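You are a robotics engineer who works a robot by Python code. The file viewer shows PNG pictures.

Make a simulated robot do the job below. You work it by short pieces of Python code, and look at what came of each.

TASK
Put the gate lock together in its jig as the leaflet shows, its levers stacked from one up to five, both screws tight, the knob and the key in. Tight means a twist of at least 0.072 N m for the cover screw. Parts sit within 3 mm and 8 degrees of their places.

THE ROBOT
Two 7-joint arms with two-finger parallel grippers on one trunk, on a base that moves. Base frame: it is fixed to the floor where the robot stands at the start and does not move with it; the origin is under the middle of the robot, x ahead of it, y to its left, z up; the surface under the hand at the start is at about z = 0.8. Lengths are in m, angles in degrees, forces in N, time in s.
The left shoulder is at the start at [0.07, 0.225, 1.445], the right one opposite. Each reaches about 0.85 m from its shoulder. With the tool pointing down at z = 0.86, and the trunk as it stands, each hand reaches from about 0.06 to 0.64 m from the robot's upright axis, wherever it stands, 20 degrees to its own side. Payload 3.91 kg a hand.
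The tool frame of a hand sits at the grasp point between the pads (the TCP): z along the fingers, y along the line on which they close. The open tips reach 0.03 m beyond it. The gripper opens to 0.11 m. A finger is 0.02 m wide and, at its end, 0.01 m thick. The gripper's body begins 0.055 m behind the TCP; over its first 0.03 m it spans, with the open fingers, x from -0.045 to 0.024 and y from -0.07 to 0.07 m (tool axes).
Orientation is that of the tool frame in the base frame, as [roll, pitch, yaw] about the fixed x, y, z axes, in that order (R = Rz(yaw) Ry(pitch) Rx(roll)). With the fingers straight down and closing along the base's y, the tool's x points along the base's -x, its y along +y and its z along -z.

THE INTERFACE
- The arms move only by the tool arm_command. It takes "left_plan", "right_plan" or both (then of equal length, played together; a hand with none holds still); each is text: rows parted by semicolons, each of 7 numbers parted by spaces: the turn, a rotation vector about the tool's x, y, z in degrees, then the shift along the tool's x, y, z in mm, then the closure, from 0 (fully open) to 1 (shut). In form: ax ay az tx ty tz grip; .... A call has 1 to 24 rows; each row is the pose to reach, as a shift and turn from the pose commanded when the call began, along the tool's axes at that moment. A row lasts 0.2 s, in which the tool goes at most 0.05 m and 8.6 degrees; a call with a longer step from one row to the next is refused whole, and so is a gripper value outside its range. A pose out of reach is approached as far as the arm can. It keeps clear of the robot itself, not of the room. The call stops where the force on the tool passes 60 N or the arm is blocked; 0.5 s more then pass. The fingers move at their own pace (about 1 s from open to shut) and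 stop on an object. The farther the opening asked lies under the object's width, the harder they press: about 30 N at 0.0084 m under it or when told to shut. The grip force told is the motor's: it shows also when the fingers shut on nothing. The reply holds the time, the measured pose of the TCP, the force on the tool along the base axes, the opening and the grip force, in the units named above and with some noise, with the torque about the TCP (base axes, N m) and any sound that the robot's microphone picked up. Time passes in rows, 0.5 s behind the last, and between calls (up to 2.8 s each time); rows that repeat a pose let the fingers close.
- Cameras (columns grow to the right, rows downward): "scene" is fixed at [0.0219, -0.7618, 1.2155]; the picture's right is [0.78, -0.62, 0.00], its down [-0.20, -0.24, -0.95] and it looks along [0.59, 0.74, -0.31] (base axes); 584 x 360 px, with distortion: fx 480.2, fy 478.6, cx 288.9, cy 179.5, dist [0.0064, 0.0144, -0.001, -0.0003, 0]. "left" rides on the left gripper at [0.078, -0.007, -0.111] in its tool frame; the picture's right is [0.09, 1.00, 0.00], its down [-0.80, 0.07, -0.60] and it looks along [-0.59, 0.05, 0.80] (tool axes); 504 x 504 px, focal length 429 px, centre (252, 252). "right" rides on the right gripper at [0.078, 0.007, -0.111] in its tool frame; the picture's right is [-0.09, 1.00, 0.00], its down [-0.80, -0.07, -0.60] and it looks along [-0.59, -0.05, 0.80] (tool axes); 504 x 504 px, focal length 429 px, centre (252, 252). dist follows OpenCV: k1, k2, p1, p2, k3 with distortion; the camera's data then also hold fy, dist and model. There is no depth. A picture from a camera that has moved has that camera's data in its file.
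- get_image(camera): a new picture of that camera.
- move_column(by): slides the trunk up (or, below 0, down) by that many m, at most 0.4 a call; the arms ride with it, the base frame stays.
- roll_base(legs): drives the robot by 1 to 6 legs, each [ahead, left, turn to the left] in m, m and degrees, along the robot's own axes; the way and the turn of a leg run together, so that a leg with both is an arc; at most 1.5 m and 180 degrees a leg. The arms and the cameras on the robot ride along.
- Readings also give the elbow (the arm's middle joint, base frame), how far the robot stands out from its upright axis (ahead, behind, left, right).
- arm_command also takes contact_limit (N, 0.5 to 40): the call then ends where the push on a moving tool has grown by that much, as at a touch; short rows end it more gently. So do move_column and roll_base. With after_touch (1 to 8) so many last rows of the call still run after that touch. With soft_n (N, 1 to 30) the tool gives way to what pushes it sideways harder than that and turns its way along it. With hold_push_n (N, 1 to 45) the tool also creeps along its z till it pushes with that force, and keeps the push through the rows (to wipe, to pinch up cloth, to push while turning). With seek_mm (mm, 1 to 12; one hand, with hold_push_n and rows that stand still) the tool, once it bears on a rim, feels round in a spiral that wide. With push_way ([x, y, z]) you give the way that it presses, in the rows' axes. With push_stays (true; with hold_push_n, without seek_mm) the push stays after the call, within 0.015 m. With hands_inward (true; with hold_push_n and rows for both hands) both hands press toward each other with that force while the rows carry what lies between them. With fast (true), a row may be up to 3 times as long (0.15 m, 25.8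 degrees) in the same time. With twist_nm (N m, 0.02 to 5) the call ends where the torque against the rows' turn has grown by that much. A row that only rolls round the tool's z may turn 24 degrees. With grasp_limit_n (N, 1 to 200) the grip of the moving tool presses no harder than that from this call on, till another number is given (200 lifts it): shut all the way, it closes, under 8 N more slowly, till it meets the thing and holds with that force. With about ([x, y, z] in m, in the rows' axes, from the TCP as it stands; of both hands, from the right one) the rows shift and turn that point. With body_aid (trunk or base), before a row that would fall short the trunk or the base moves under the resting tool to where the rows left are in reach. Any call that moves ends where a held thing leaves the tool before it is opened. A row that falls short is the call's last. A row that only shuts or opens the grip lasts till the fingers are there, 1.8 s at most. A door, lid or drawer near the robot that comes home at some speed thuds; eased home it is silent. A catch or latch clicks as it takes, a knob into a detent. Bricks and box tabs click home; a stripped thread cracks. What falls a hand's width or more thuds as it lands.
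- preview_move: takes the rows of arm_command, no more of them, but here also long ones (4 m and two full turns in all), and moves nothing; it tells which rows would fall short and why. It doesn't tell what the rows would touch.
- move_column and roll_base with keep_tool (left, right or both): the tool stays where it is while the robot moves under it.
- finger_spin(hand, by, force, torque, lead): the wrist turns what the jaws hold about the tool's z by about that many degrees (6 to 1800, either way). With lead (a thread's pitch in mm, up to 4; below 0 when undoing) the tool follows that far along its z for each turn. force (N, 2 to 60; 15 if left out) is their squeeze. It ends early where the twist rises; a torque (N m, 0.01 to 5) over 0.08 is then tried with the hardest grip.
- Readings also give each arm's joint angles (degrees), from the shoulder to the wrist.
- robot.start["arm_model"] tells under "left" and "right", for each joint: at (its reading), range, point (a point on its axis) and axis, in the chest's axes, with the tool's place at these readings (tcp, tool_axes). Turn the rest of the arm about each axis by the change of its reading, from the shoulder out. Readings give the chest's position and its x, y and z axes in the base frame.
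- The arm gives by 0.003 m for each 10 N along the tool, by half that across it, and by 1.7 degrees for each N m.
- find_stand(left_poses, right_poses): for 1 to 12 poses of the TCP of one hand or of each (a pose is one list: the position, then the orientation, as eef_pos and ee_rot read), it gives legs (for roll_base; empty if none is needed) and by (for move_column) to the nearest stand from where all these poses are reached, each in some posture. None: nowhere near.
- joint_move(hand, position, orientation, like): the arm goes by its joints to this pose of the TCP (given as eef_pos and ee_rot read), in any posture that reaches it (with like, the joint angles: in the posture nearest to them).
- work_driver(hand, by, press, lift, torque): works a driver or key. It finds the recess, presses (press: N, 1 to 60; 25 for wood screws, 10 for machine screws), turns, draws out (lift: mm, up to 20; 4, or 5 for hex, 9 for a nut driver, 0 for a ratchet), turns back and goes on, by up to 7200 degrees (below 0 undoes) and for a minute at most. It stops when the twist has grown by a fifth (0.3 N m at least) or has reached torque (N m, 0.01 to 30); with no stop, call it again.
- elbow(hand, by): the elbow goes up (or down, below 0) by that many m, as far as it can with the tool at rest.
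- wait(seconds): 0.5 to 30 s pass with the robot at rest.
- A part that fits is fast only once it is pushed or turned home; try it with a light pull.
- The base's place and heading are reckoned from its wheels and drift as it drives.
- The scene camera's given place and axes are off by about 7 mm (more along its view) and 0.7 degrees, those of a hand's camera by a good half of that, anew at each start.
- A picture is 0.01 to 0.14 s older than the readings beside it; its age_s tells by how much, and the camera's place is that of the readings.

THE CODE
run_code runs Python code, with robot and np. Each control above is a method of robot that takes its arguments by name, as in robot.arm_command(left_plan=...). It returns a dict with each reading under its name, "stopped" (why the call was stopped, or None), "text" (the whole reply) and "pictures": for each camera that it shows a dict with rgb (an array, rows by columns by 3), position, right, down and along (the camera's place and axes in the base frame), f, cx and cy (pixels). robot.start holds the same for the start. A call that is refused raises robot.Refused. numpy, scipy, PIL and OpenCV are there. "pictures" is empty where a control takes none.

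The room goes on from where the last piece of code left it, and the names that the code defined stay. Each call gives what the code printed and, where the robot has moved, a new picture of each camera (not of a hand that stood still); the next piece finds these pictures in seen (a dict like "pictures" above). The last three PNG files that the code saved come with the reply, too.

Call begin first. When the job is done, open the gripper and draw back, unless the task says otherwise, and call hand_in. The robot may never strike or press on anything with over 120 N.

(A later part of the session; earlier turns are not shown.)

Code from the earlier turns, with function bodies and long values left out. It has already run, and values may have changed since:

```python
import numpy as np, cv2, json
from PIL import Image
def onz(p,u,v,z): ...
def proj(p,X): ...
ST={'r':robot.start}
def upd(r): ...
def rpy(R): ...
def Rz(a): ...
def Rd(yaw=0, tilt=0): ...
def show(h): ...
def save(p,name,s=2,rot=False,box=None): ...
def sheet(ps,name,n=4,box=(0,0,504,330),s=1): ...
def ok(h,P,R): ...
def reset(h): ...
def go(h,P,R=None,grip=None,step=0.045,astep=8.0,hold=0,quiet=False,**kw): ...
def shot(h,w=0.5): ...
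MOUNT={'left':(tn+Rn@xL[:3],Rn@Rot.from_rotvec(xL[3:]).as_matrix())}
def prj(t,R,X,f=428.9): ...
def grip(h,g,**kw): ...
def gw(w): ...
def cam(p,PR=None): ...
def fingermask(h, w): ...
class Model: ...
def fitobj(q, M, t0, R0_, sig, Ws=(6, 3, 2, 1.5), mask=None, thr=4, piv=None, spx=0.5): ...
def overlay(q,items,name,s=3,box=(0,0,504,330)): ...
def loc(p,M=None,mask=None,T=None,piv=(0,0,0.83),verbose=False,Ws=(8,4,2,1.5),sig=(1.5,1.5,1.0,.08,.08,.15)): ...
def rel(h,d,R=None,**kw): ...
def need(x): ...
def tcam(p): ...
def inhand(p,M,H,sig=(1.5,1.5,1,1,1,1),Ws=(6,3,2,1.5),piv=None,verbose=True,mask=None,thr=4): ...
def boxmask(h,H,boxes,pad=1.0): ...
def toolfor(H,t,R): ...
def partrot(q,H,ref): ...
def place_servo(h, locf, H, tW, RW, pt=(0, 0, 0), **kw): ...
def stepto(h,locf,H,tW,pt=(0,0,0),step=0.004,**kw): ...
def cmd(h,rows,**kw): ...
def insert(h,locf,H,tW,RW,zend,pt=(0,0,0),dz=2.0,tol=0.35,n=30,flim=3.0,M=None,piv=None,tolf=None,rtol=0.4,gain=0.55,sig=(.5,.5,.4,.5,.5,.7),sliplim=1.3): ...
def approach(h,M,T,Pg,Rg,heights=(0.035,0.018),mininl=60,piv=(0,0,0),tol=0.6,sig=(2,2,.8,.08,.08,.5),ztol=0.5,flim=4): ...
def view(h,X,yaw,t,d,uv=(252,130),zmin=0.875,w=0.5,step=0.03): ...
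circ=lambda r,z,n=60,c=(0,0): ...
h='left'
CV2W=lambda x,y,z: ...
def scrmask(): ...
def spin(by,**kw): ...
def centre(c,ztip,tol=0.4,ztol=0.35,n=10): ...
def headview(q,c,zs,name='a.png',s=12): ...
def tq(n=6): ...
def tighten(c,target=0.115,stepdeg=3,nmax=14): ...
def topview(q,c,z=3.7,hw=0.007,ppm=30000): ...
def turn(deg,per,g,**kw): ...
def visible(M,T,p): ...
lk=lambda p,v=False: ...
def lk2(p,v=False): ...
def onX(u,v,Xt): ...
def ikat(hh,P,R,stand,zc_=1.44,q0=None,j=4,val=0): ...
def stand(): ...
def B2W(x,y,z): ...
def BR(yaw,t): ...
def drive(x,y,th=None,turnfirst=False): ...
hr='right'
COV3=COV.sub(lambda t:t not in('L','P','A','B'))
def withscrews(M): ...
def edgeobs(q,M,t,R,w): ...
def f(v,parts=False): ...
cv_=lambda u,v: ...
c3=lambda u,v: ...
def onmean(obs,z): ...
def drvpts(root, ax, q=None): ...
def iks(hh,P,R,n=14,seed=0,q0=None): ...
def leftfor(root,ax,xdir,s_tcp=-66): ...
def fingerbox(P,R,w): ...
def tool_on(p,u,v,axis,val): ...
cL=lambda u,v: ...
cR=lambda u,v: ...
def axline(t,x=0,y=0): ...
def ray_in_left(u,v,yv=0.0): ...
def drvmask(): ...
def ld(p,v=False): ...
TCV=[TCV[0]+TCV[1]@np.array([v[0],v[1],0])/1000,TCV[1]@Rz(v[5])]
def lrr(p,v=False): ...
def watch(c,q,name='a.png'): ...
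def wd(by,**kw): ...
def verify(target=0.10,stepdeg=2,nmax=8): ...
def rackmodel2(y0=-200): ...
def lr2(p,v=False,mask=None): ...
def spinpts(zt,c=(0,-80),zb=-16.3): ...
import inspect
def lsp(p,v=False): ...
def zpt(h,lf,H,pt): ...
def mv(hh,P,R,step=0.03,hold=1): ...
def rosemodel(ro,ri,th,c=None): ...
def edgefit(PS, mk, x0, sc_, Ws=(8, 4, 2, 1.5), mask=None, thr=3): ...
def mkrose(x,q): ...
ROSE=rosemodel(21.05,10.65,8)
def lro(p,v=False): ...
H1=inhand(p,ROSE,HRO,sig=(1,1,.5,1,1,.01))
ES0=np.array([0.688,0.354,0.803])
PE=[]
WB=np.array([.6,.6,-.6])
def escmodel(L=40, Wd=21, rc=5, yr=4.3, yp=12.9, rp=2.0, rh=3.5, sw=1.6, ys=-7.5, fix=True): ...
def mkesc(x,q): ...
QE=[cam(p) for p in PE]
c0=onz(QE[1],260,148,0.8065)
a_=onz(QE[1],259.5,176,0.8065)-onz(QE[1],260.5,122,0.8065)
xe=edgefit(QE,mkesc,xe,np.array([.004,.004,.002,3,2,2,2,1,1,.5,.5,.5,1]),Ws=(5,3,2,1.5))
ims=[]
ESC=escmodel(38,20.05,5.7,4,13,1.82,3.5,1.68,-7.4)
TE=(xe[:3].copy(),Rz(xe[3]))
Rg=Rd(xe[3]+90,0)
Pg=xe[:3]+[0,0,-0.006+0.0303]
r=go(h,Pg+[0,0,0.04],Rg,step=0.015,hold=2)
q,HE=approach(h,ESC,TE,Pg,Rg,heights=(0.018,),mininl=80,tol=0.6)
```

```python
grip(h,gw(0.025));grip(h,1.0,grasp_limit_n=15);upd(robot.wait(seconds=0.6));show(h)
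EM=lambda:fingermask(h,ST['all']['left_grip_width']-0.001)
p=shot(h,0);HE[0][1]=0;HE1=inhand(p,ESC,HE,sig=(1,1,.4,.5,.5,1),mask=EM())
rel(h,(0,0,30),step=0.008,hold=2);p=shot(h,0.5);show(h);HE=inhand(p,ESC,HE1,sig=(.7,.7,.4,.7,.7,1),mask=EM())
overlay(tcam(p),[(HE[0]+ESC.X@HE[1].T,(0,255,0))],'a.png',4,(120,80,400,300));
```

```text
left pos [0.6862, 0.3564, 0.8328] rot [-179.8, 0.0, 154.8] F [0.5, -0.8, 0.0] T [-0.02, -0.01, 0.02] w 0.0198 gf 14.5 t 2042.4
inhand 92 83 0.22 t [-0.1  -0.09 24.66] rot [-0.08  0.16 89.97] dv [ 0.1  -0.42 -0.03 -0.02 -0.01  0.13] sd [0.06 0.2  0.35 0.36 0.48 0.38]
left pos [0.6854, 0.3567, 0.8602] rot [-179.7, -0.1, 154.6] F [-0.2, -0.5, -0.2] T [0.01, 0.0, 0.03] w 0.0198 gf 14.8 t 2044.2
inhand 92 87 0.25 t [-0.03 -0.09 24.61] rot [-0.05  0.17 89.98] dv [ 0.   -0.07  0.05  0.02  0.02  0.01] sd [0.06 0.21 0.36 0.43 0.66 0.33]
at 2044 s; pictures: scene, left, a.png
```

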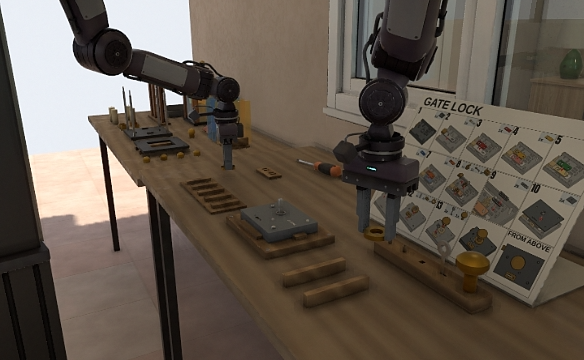

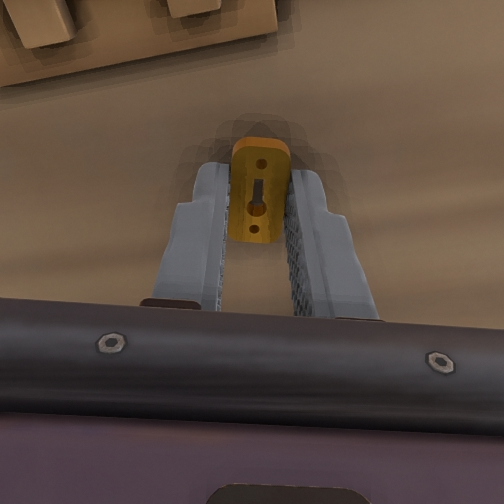

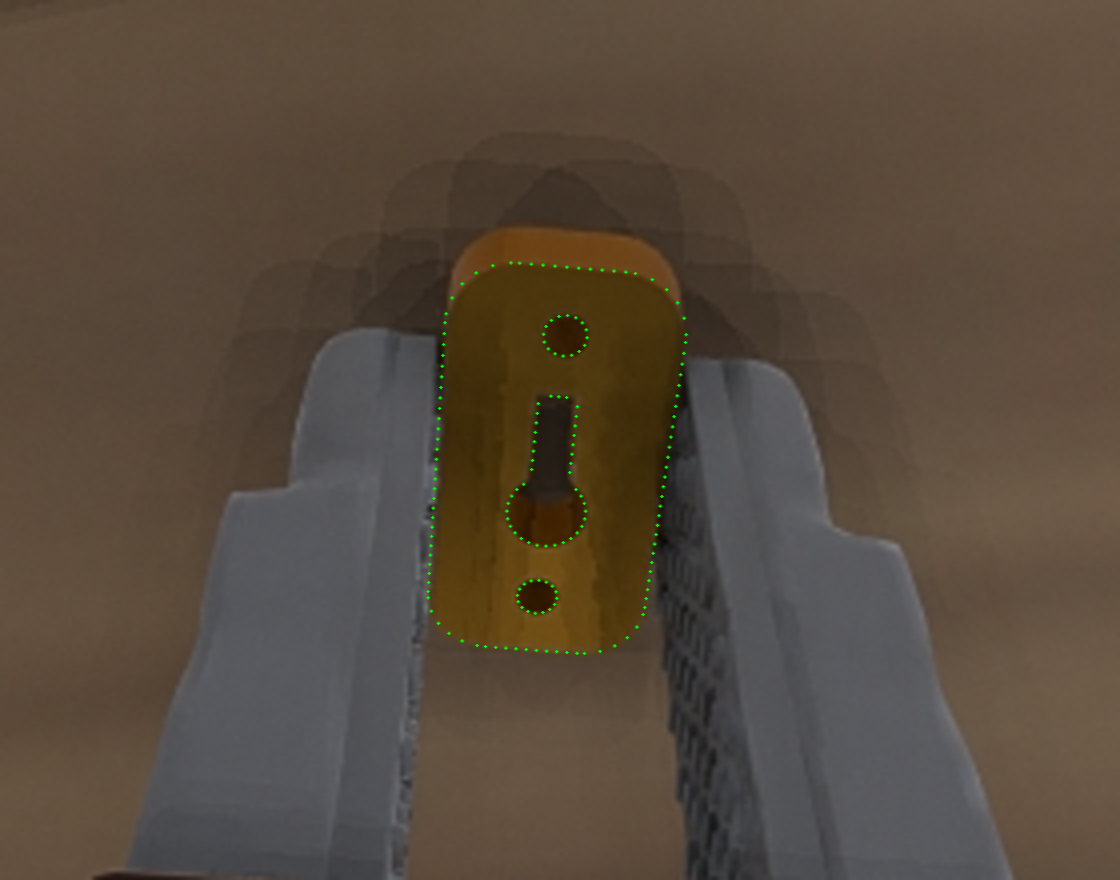

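```python
rel(h,(0,0,75),step=0.02,hold=0)
mv(h,np.array([0.60,0.18,0.94]),Rd(30,0),step=0.03)
P,R=toolfor(HE,CV2W(-42,8,8+60),TCV[1]);print(P,rpy(R));need(ok(h,P-[0,0,0.06],R))
mv(h,P,R,step=0.025,hold=2)
p=shot(h,0.5);q=cam(p)
overlay(q,[(TCV[0]+COV3.X@TCV[1].T,(0,255,0))],'a.png',3);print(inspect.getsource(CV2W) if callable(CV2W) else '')
```

```text
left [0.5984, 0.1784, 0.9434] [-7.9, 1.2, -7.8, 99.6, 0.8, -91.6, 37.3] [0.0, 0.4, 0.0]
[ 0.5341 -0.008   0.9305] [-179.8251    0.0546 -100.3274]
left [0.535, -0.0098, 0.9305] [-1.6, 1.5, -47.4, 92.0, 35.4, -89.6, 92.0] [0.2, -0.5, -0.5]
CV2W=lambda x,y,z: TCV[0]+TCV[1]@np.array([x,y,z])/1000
at 2050 s; pictures: scene, left, a.png
```

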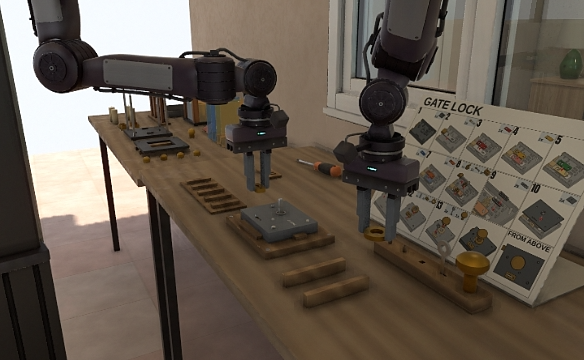

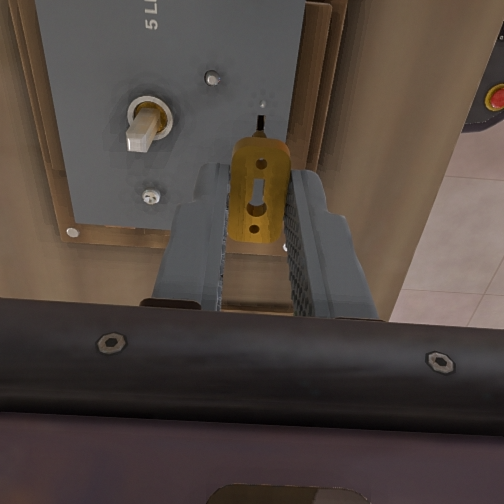

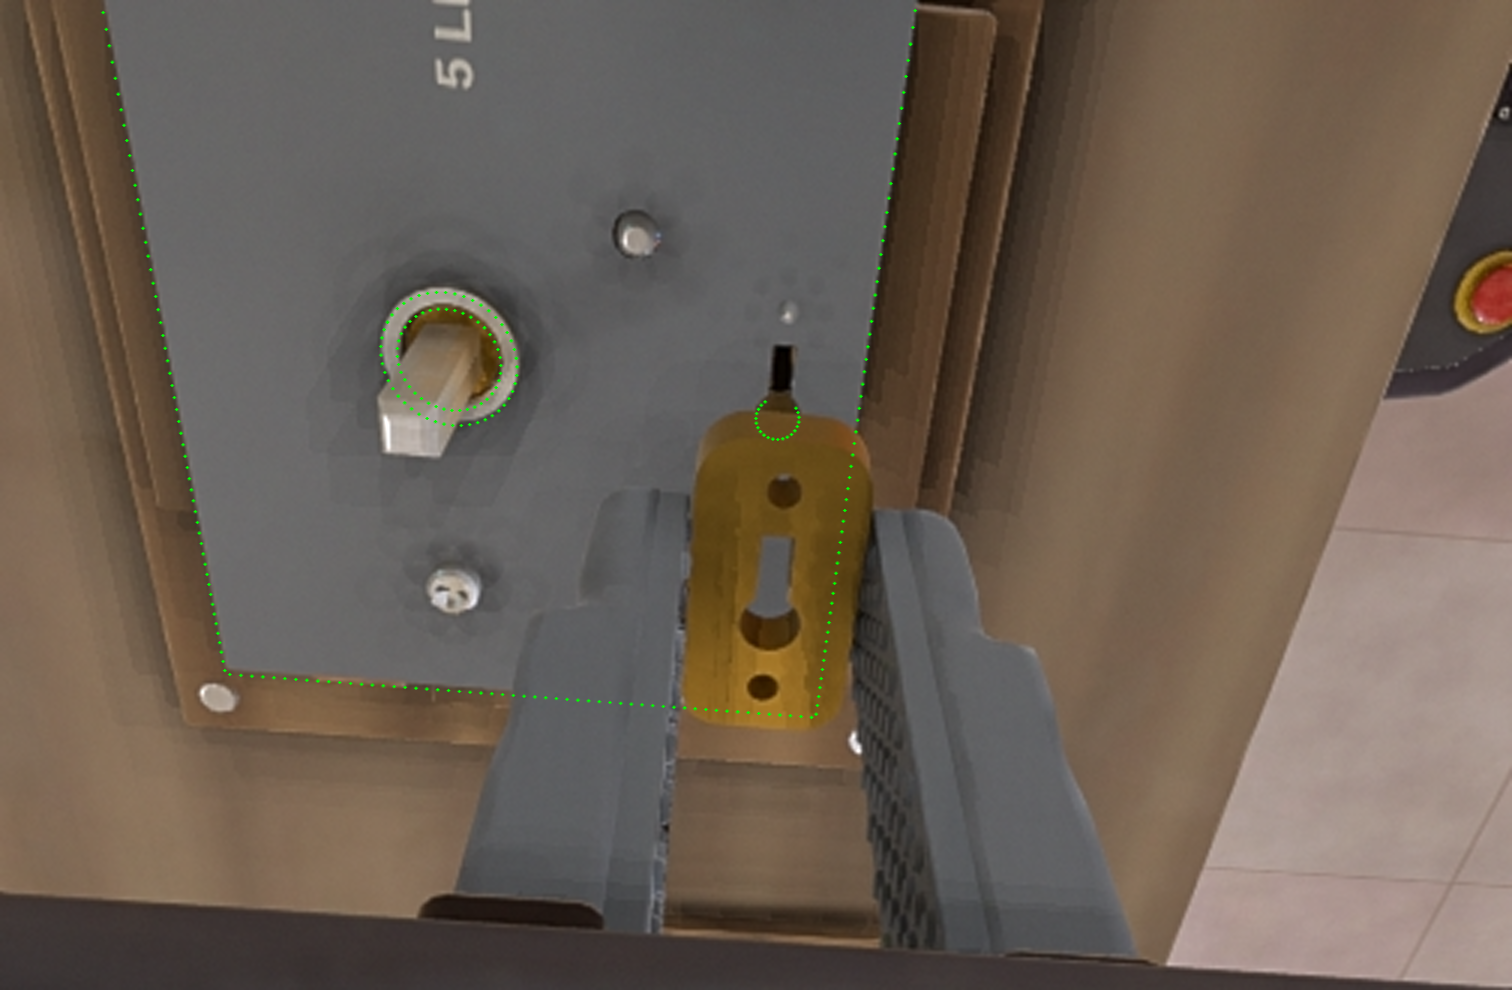

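```python
def wmask(p,boxes,T=None,pad=1.5):
    T=TCV if T is None else T;q=cam(p);m=np.zeros((504,504),np.uint8)
    for x0,x1,y0,y1,z0,z1 in boxes:
        pts=np.array([[x,y,z] for x in(x0-pad,x1+pad) for y in(y0-pad,y1+pad) for z in(z0,z1)])/1000
        cv2.fillConvexPoly(m,cv2.convexHull(np.round(proj(q,T[0]+pts@T[1].T)).astype(np.int32)),1)
    return m>0
SPB=(5.85,13.85,2,10,0,33)
def les(p,v=False):
    return loc(p,visible(COV3,TCV,p),T=TCV,piv=(0,0,0),mask=boxmask(h,HE,[(-10,10,-19,19,-8,0)],1.0)|wmask(p,[SPB],pad=1.0),sig=(2,2,.8,.08,.08,.3),Ws=(6,3,2,1.5),verbose=v)
q=les(p,True);pt=(0,0,-8)
stepto(h,les,HE,CV2W(-42,8,30),pt=pt,step=0.01)
p1=shot(h,0.5);q1=les(p1,True)
stepto(h,les,HE,CV2W(-42,8,12),pt=pt,step=0.008)
p2=shot(h,0.5);q2=les(p2,True);print(zpt(h,les,HE,pt),partrot(q2,HE,TCV[1]))
pegs=lambda z:np.concatenate([circ(1.5,z,16,(-42,-5)),circ(1.5,z,16,(-42,21))])
ims=[]
for q_ in(q,q1):
    u,v=proj(q_,CV2W(-42,0,0)).astype(int);ims.append(overlay(q_,[(TCV[0]+COV3.X@TCV[1].T,(0,255,0)),(TCV[0]+pegs(0)@TCV[1].T,(255,0,0))],None,14,(u-30,v-30,u+30,v+30)))
Image.fromarray(np.hstack(ims)).save('a.png');overlay(q2,[(TCV[0]+COV3.X@TCV[1].T,(0,255,0))],'b.png',3);
```

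```text
loc 157 155 0.1 [-0.12 -0.59 -0.51 -0.01  0.   -0.08] [0.05 0.11 0.18 0.07 0.08 0.09]
loc 162 161 0.11 [ 0.24 -0.56 -0.18 -0.02 -0.01 -0.1 ] [0.05 0.1  0.15 0.07 0.07 0.07]
loc 151 151 0.1 [-0.11 -0.17 -0.05 -0.02 -0.   -0.15] [0.04 0.09 0.14 0.07 0.07 0.07]
[-41.3843   8.8007  12.356 ] [-0.0792  0.0873  0.1412]
at 2053 s; pictures: scene, left, a.png, b.png
```

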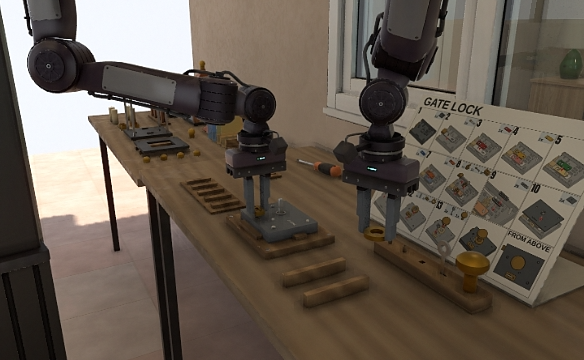

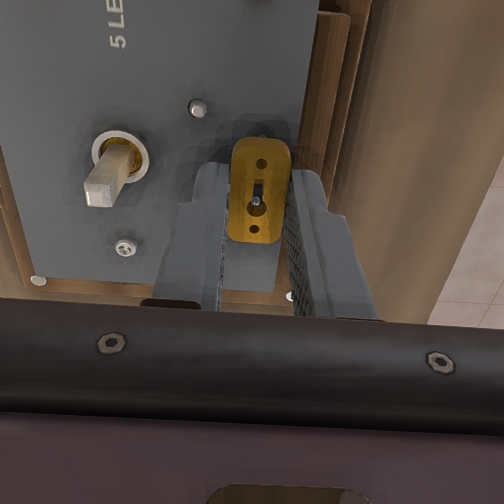

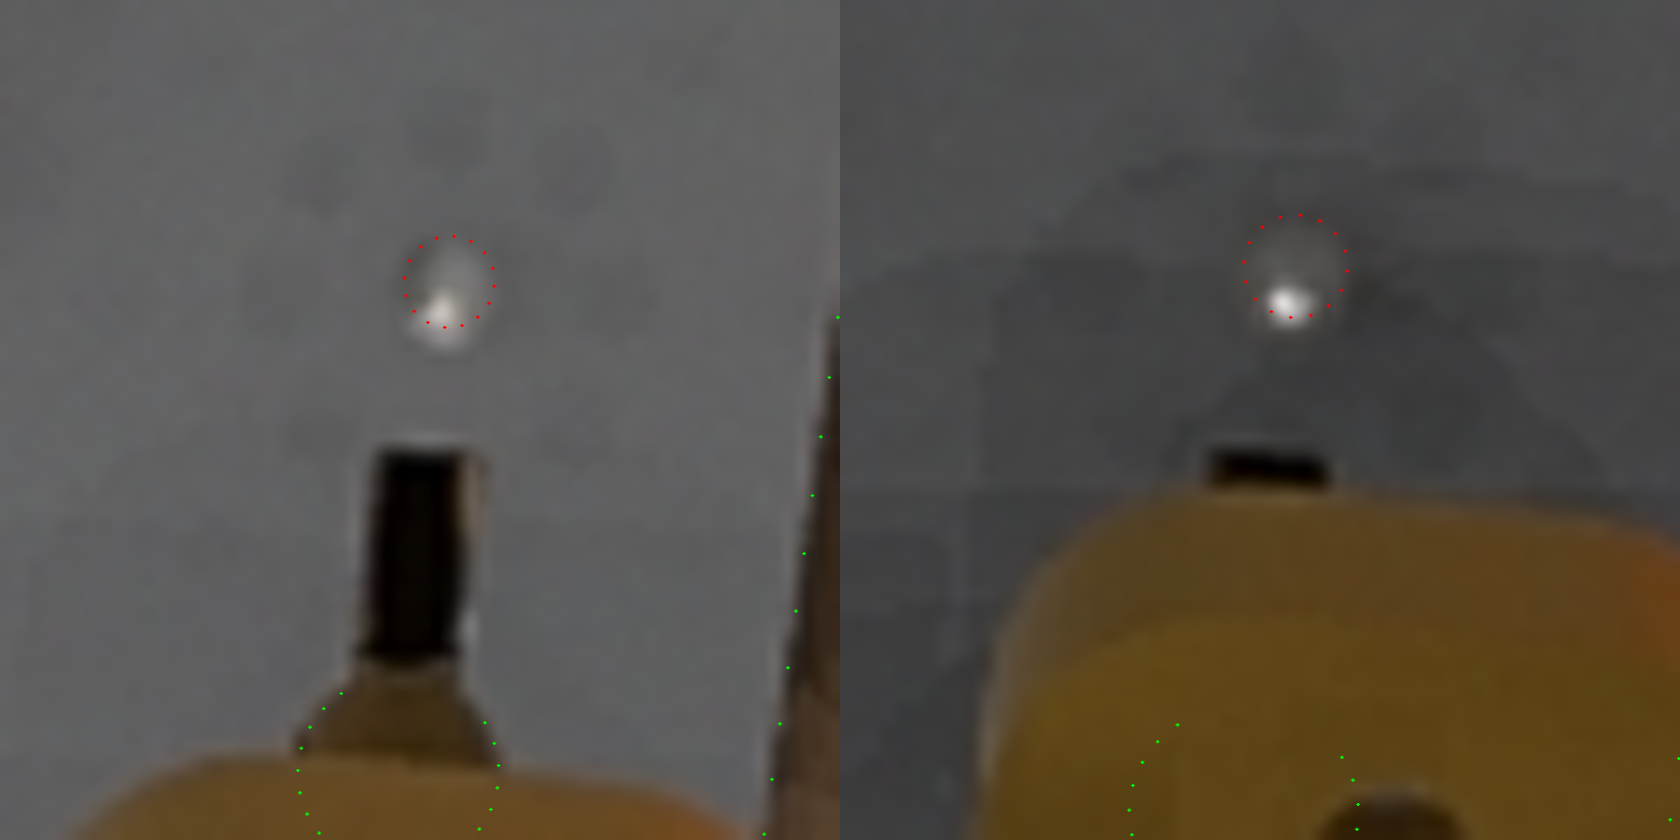

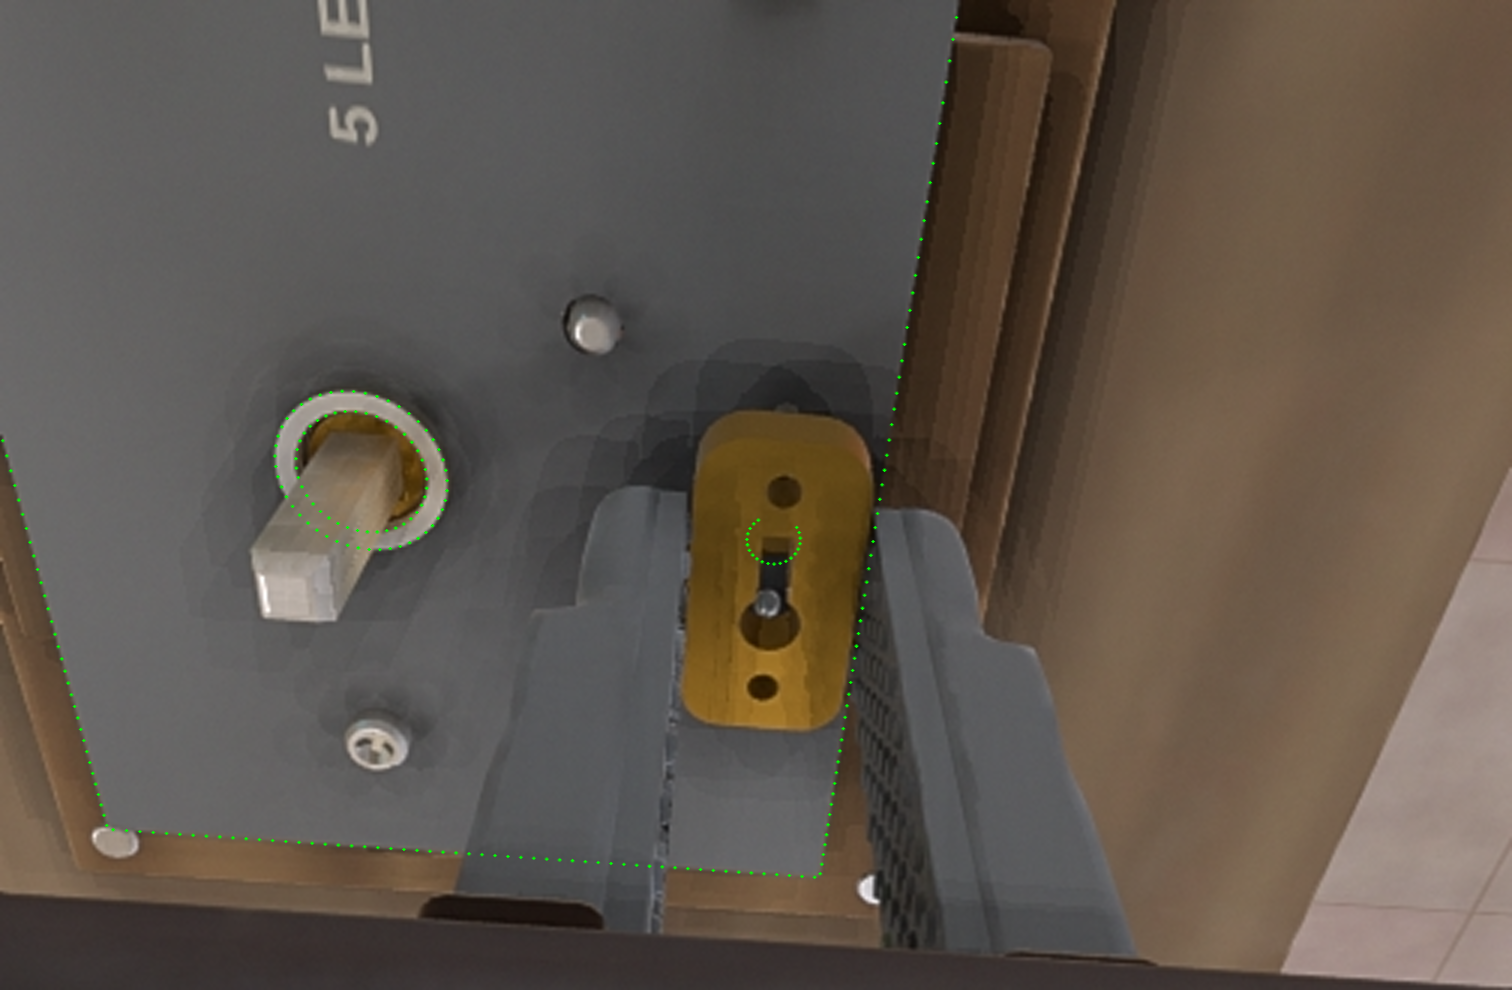

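```python
q,okk=place_servo(h,les,HE,CV2W(-42,8,6),TCV[1],pt=pt,tol=0.45,ztol=0.8,atol=0.4,gain=0.65,n=6)
q,why=insert(h,les,HE,CV2W(-42,8,0),TCV[1],0.8379+0.0002,pt=pt,dz=1.5,tol=0.5,n=16,flim=3.0,M=ESC,sig=(.3,.3,.3,1,1,.7));print(why);show(h);print(zpt(h,les,HE,pt))
p=shot(h,0);q=les(p,True)
overlay(q,[(CV2W(-42,8,8)+ESC.X@TCV[1].T,(0,255,0))],'a.png',6,(180,110,340,270));
```

```text
servo [-0.75 -0.68 -6.35] [ 0.08 -0.09 -0.14] 151 0.09
  servo [-0.91 -0.55 -2.43] [ 0.07 -0.1  -0.16] 146 0.1
  servo [ 0.47 -0.27 -0.43] [ 0.07 -0.07 -0.13] 143 0.09
  servo [ 0.46 -0.37 -0.39] [ 0.07 -0.08 -0.14] 142 0.1
  servo [-0.43  0.3  -0.36] [ 0.04 -0.08 -0.14] 148 0.08
  servo [ 0.15  1.17 -0.33] [ 0.06 -0.04 -0.14] 145 0.09
  servo [ 0.11 -0.17 -0.41] [ 0.09 -0.02 -0.14] 142 0.1
  z 0.8443 e [ 0.14 -0.16] rv [ 0.09 -0.02 -0.13] F [ 0.1  0.2 -0.1] slip [-0.1 -0.   0. ]
  z 0.8429 e [-0.7   0.44] rv [-0.   -0.07 -0.13] F [ 0.2 -0.2 -0.5] slip [-0.1 -0.   0. ]
  z 0.8430 e [0.14 0.01] rv [ 0.03 -0.07 -0.14] F [-0.3 -0.1  0.1] slip [-0.1 -0.   0. ]
  z 0.8420 e [0.   0.13] rv [ 0.07 -0.07 -0.14] F [ 0.1  0.4 -0.3] slip [-0.1 -0.   0. ]
  z 0.8402 e [-0.3 -0.4] rv [ 0.12 -0.07 -0.14] F [ 0.4 -0.2 -0.4] slip [-0.1 -0.   0. ]
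  z 0.8402 e [-0.3 -0.5] rv [ 0.11 -0.07 -0.14] F [ 0.1 -0.1 -0.3] slip [-0.1 -0.   0. ]
  z 0.8403 e [ 0.81 -0.05] rv [ 0.09 -0.04 -0.15] F [ 0.1 -0.1 -0.2] slip [-0.1 -0.   0. ]
  z 0.8403 e [-0.19  0.53] rv [ 0.09 -0.07 -0.14] F [-0.1 -0.  -0.4] slip [-0.1 -0.   0. ]
  z 0.8403 e [-0.16  0.47] rv [ 0.08 -0.06 -0.14] F [ 0.1  0.2 -0.4] slip [-0.1 -0.   0. ]
  z 0.8388 e [-0.25 -0.07] rv [ 0.09 -0.   -0.16] F [-0.4 -0.2 -0.4] slip [-0.1 -0.   0. ]
  >> stopped in row 2 (left hand): the force on the tool changed by as much as was asked; the commanded pose now lies on the row's line, as far along as the tool got
  touch at z 0.8385 [-0.43 -0.23] [ 0.4  0.1 -0.8]
touch
left pos [0.5349, -0.0084, 0.8724] rot [-179.9, -0.1, -100.4] F [0.4, 0.1, -0.8] T [-0.01, -0.01, -0.01] w 0.0198 gf 14.1 t 2068.9
[-41.5744   8.2267   0.6189]
loc 115 115 0.09 [ 0.47 -0.78  0.81 -0.   -0.   -0.14] [0.04 0.1  0.14 0.07 0.07 0.07]
at 2069 s; pictures: scene, left, a.png
```

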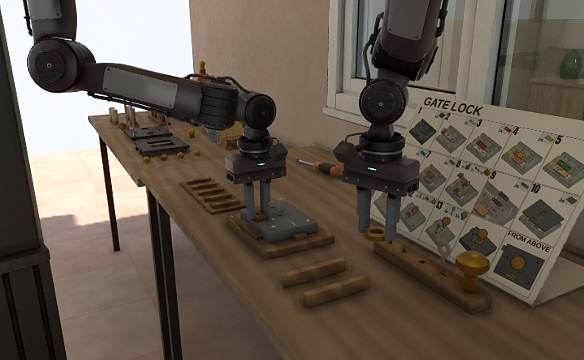

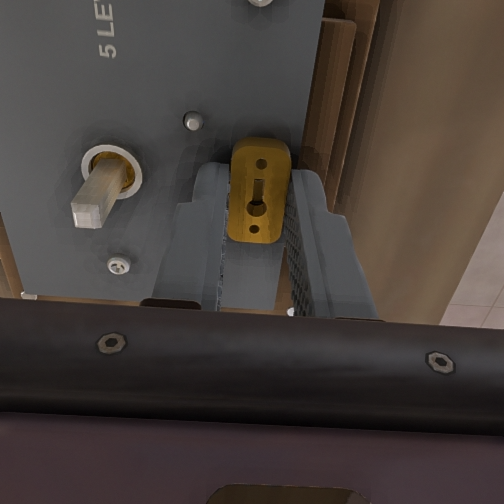

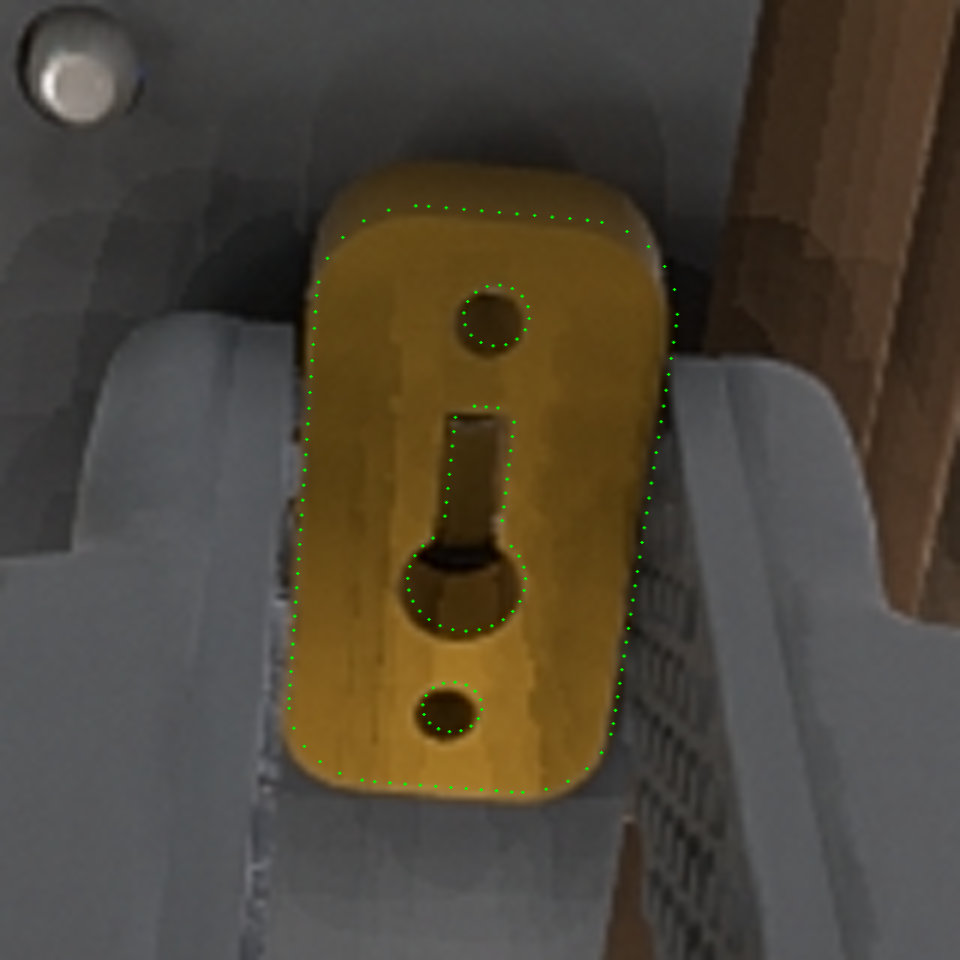

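```python
r=cmd(h,[[0,0,0,0,0,0,1.0]]*6,hold_push_n=5);show(h);print(zpt(h,les,HE,pt))
rel(h,(0,0,0.2),hold=1);grip(h,gw(0.026),grasp_limit_n=200);upd(robot.wait(seconds=0.5));reset(h)
rel(h,(0,0,50),step=0.01,hold=1);grip(h,gw(0.06))
p=shot(h,0.5)
ESB=(-52,-32,-11,27,0,8)
def lcv(p,v=False,boxes=None,mask=None):
    mk=wmask(p,[SPB,ESB] if boxes is None else boxes,pad=1.0)
    return loc(p,visible(COV3,TCV,p),T=TCV,piv=(0,0,0),mask=mk if mask is None else mk|mask,sig=(2.5,2.5,1,.08,.08,.3),Ws=(6,3,2,1.5),verbose=v)
q=lcv(p,True)
t,R,s_=fitobj(q,ESC,CV2W(-42,8,8),TCV[1],(1,1,.6,1,1,2),Ws=(3,2,1.5),mask=fingermask(h,0.06));print(s_['n'],s_['inl'],s_['rms'],np.round(s_['v'],2),np.round(s_['sd'],2))
u,v=proj(q,CV2W(-42,8,8)).astype(int);overlay(q,[(CV2W(-42,8,8)+ESC.X@TCV[1].T,(0,255,0))],'a.png',8,(u-60,v-60,u+60,v+60));
```

```text
>> heard: snap
left pos [0.5334, -0.0089, 0.8698] rot [180.0, -0.2, -100.4] F [-3.0, -0.3, 4.6] T [0.0, 0.01, 0.05] w 0.0198 gf 14.4 t 2070.3
[-41.8856   7.9162   0.1373]
loc 187 187 0.12 [-0.13 -0.58 -0.56 -0.03 -0.03 -0.08] [0.05 0.09 0.14 0.07 0.07 0.07]
173 171 0.16 [ 0.06  0.05  0.19 -0.14  0.08  0.02] [0.04 0.18 0.46 0.56 0.92 0.26]
at 2076 s; pictures: scene, left, a.png
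```

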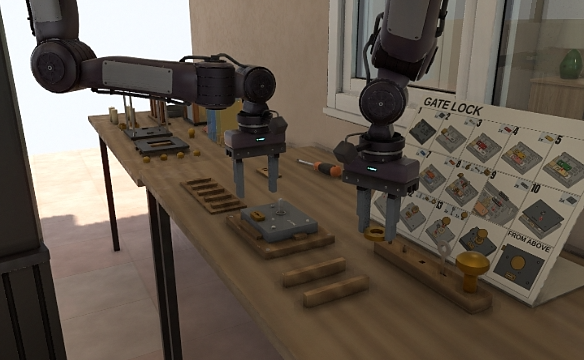

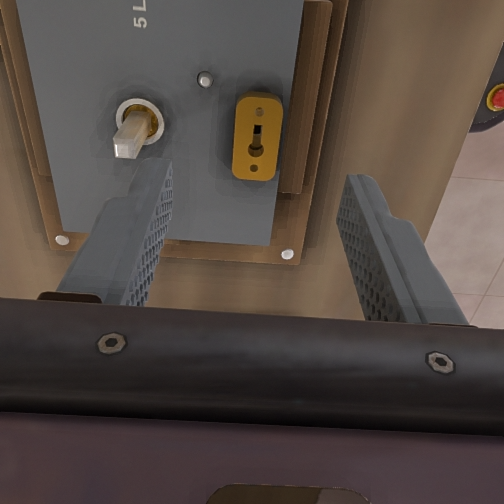

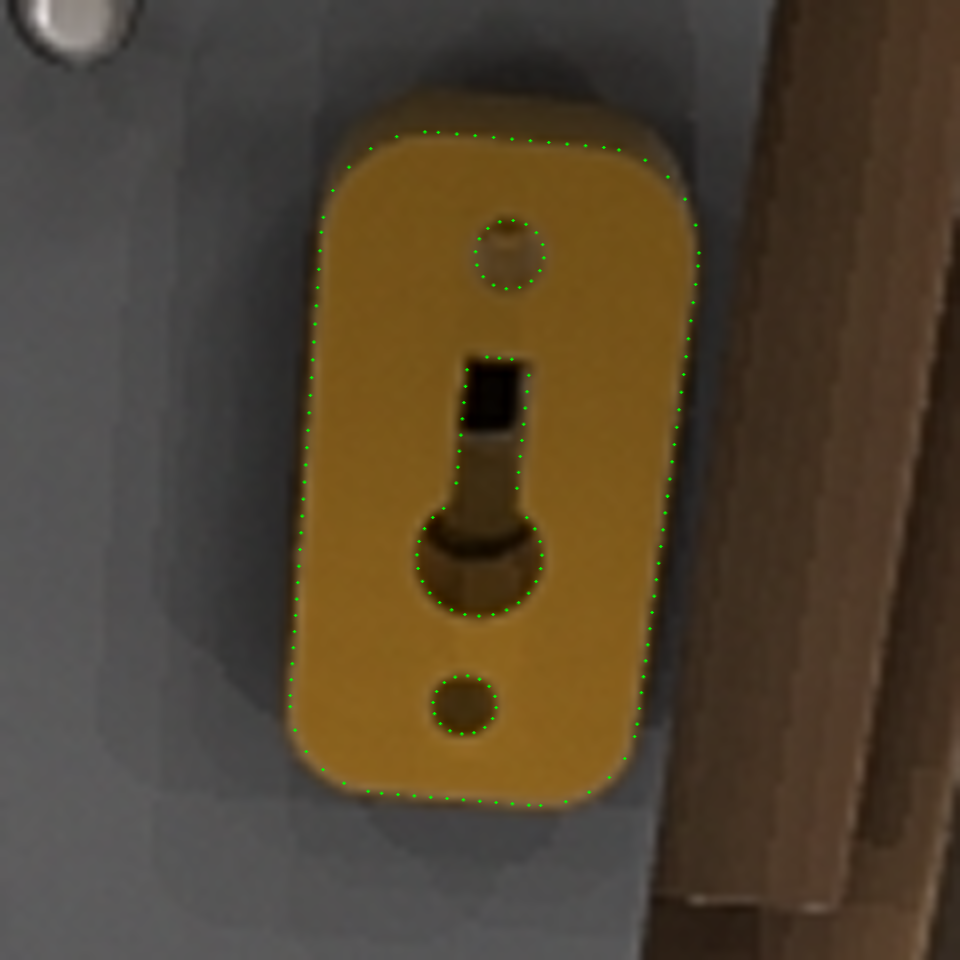

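```python
rel(h,(0,0,30),step=0.02,hold=0);mv(h,np.array([0.56,0.22,0.98]),Rd(30,5),step=0.03)
p=shot(hr,0);HRO=inhand(p,ROSE,H1,sig=(.5,.5,.3,1,1,.01))
RWr=TCV[1];ptr=(0,0,-8)
P,R=toolfor(H1,CV2W(10,6,8+48),RWr);print(P,rpy(R));need(ok(hr,P-[0,0,0.048],R))
rel(hr,(0,0,20),hold=0)
mv(hr,P+[0,0,0.015],R,step=0.025);mv(hr,P,R,step=0.01,hold=2)
def ringmask(hh,H,ro=21.05,ri=10.65,th=8,pad=0.8):
    m=np.zeros((504,504),np.uint8);f=lambda r,z:np.round(prj(*MOUNT[hh],H[0]+circ(r,z,40)@H[1].T)).astype(np.int32)
    cv2.fillConvexPoly(m,cv2.convexHull(np.concatenate([f(ro+pad,0),f(ro+pad,-th)])),1)
    a=np.zeros_like(m);b=np.zeros_like(m);cv2.fillConvexPoly(a,f(ri-pad,0),1);cv2.fillConvexPoly(b,f(ri-pad,-th),1)
    return (m>0)&~((a>0)&(b>0))
def lros(p,v=False): return lcv(p,v,mask=ringmask(hr,HRO))
p=shot(hr,0.5);q=lros(p,True);HRO=inhand(p,ROSE,H1,sig=(.5,.5,.3,1,1,.01),mask=fingermask(hr,0.038));print(zpt(hr,lros,HRO,ptr))
overlay(q,[(TCV[0]+COV3.X@TCV[1].T,(0,255,0))],'a.png',3);
```

```text
left [0.5579, 0.2206, 0.9811] [-18.8, 5.5, -6.3, 114.9, 10.4, -91.5, 27.3] [0.0, 0.3, 0.3]
inhand 174 137 0.5 t [ 0.28  0.24 24.37] rot [   0.47   -0.57 -179.88] dv [-0.18  0.06  0.04  0.24 -0.33 -0.  ] sd [0.16 0.06 0.25 0.45 0.38 0.01]
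[ 0.5852 -0.0194  0.9183] [-179.7722   -0.2411  169.5318]
right [0.5836, -0.0193, 0.9296] [58.2, 14.4, -96.2, 79.2, -69.8, -27.3, 161.4] [-0.5, 0.2, -1.3]
right [0.5847, -0.0177, 0.9146] [57.0, 13.4, -96.9, 76.4, -67.6, -27.4, 159.3] [0.1, -0.5, -0.4]
loc 133 133 0.08 [-1.42 -1.87 -0.46  0.01  0.    0.07] [0.1  0.05 0.11 0.08 0.07 0.08]
inhand 156 121 0.34 t [ 0.23  0.34 24.4 ] rot [  -0.28   -0.07 -179.88] dv [-0.13  0.17  0.01 -0.51  0.17  0.  ] sd [0.15 0.06 0.26 0.45 0.35 0.01]
[ 9.3412  7.7118 45.2811]
at 2084 s; pictures: scene, right, left, a.png
```

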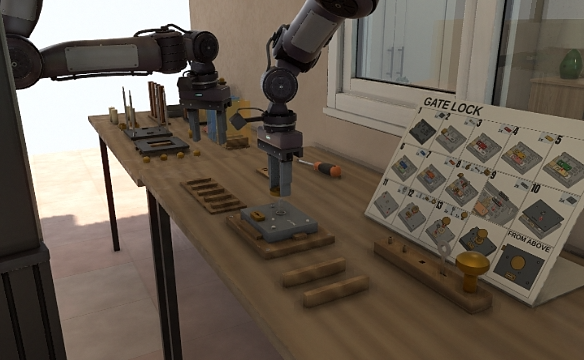

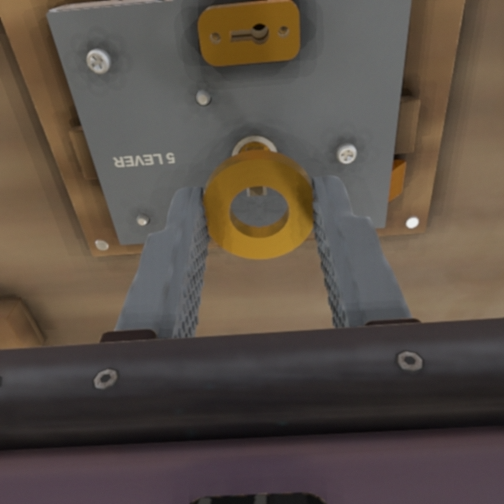

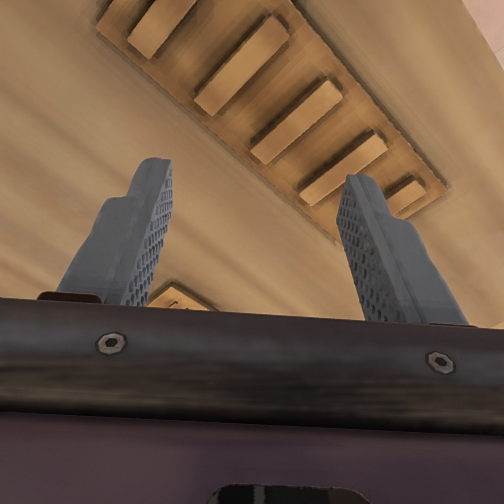

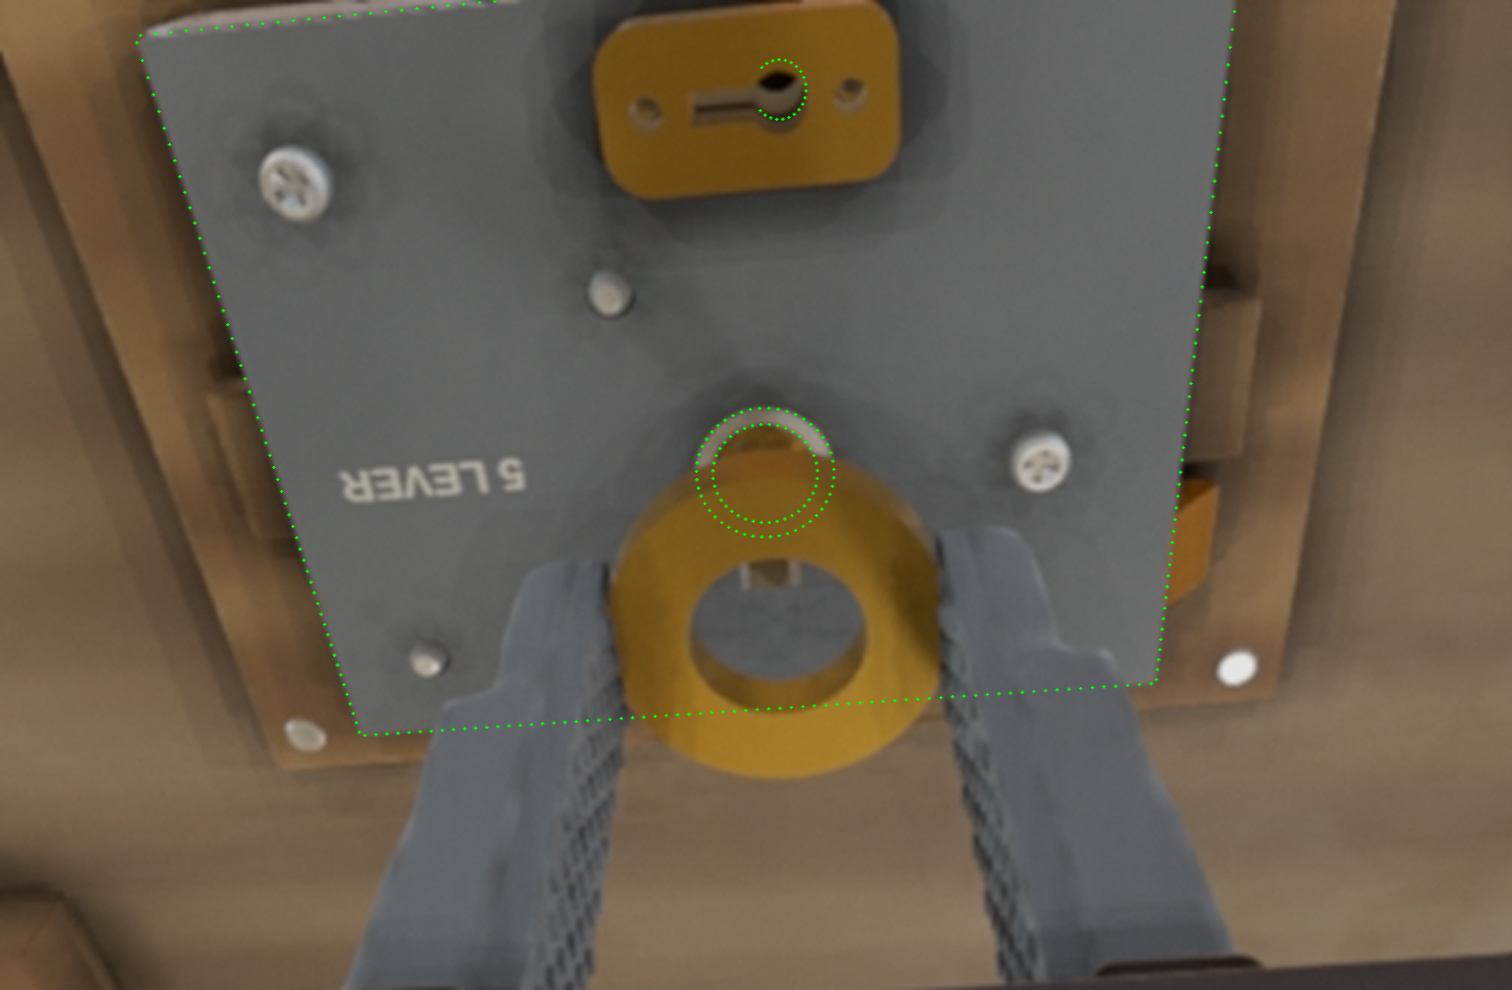

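```python
print(set(COV3.tag))
def merge(*items):
    m=Model();m.X=np.concatenate([a.X+np.array(o)/1000 for a,o in items]);m.N=np.concatenate([a.N for a,o in items]);m.W=np.concatenate([a.W for a,o in items]);m.tag=np.concatenate([a.tag for a,o in items]);return m
k=np.hypot(COV3.X[:,0]+0.042,COV3.X[:,1]-0.012)>0.005
C3=Model();C3.X,C3.N,C3.W,C3.tag=COV3.X[k],COV3.N[k],COV3.W[k],COV3.tag[k]
COV4=merge((C3,(0,0,0)),(ESC.sub(lambda t:t in'ocp'),(-41.95,8.05,8.1)))
def l4(p,v=False,mask=None,M=None,boxes=(SPB,)):
    M=COV4 if M is None else M
    mk=wmask(p,list(boxes),pad=1.0)
    return loc(p,visible(M,TCV,p),T=TCV,piv=(0,0,0),mask=mk if mask is None else mk|mask,sig=(2.5,2.5,1,.08,.08,.3),Ws=(6,3,2,1.5),verbose=v)
def lros(p,v=False): return l4(p,v,mask=ringmask(hr,HRO))
HRO=[np.array([0.0002,0.00025,0.0244]),H1[1]]
q=lros(p,True);print(zpt(hr,lros,HRO,ptr))
q,okk=place_servo(hr,lros,HRO,CV2W(10,6,38),RWr,pt=ptr,tol=1.0,ztol=1.5,atol=0.6,gain=0.8,n=4)
r=stepto(hr,lros,HRO,CV2W(10,6,22),pt=ptr,step=0.004,contact_limit=3);need(not r['stopped'])
r=stepto(hr,lros,HRO,CV2W(10,6,9),pt=ptr,step=0.004,contact_limit=3);need(not r['stopped'])
q,okk=place_servo(hr,lros,HRO,CV2W(10,6,5.5),RWr,pt=ptr,tol=0.4,ztol=0.8,atol=0.5,gain=0.6,n=6)
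p=shot(hr,0.5);q=lros(p,True);Hn=inhand(p,ROSE,HRO,sig=(.5,.5,.3,1,1,.01),mask=fingermask(hr,0.038)|wmask(p,[SPB],pad=0.5));print(zpt(hr,lros,HRO,ptr))
overlay(q,[(TCV[0]+COV4.X@TCV[1].T,(0,255,0))],'a.png',3);save(p,'b.png',8,box=(200,140,320,270))
```

```text
{np.str_('edge'), np.str_('co'), np.str_('ci'), np.str_('key')}
loc 237 212 0.18 [-1.31 -1.88 -0.48  0.02  0.01  0.09] [0.05 0.04 0.11 0.07 0.07 0.06]
[ 9.2753  7.7191 45.298 ]
  servo [ 0.42 -1.82 -7.31] [ 0.12 -0.15 -0.51] 213 0.2
  servo [-0.43 -0.29 -2.86] [-0.21  0.08  0.38] 211 0.18
  servo [ 0.43 -0.61 -0.38] [-0.26  0.08  0.37] 198 0.2
  servo [ 0.69  0.8  -3.44] [-0.18  0.12  0.36] 247 0.15
  servo [ 0.26 -0.33 -1.52] [ 0.24 -0.24 -0.17] 240 0.18
  servo [-0.    0.37 -0.49] [ 0.25 -0.28 -0.15] 240 0.17
loc 257 240 0.18 [-1.27 -1.64 -0.8   0.01  0.02  0.1 ] [0.04 0.04 0.07 0.06 0.06 0.05]
inhand 138 122 0.25 t [ 0.16  0.21 24.34] rot [   0.21    0.02 -179.88] dv [ 0.04 -0.04  0.06 -0.02  0.27  0.  ] sd [0.15 0.06 0.26 0.41 0.34 0.01]
[9.9932 5.6725 5.9993]
at 2090 s; pictures: scene, right, a.png, b.png
```

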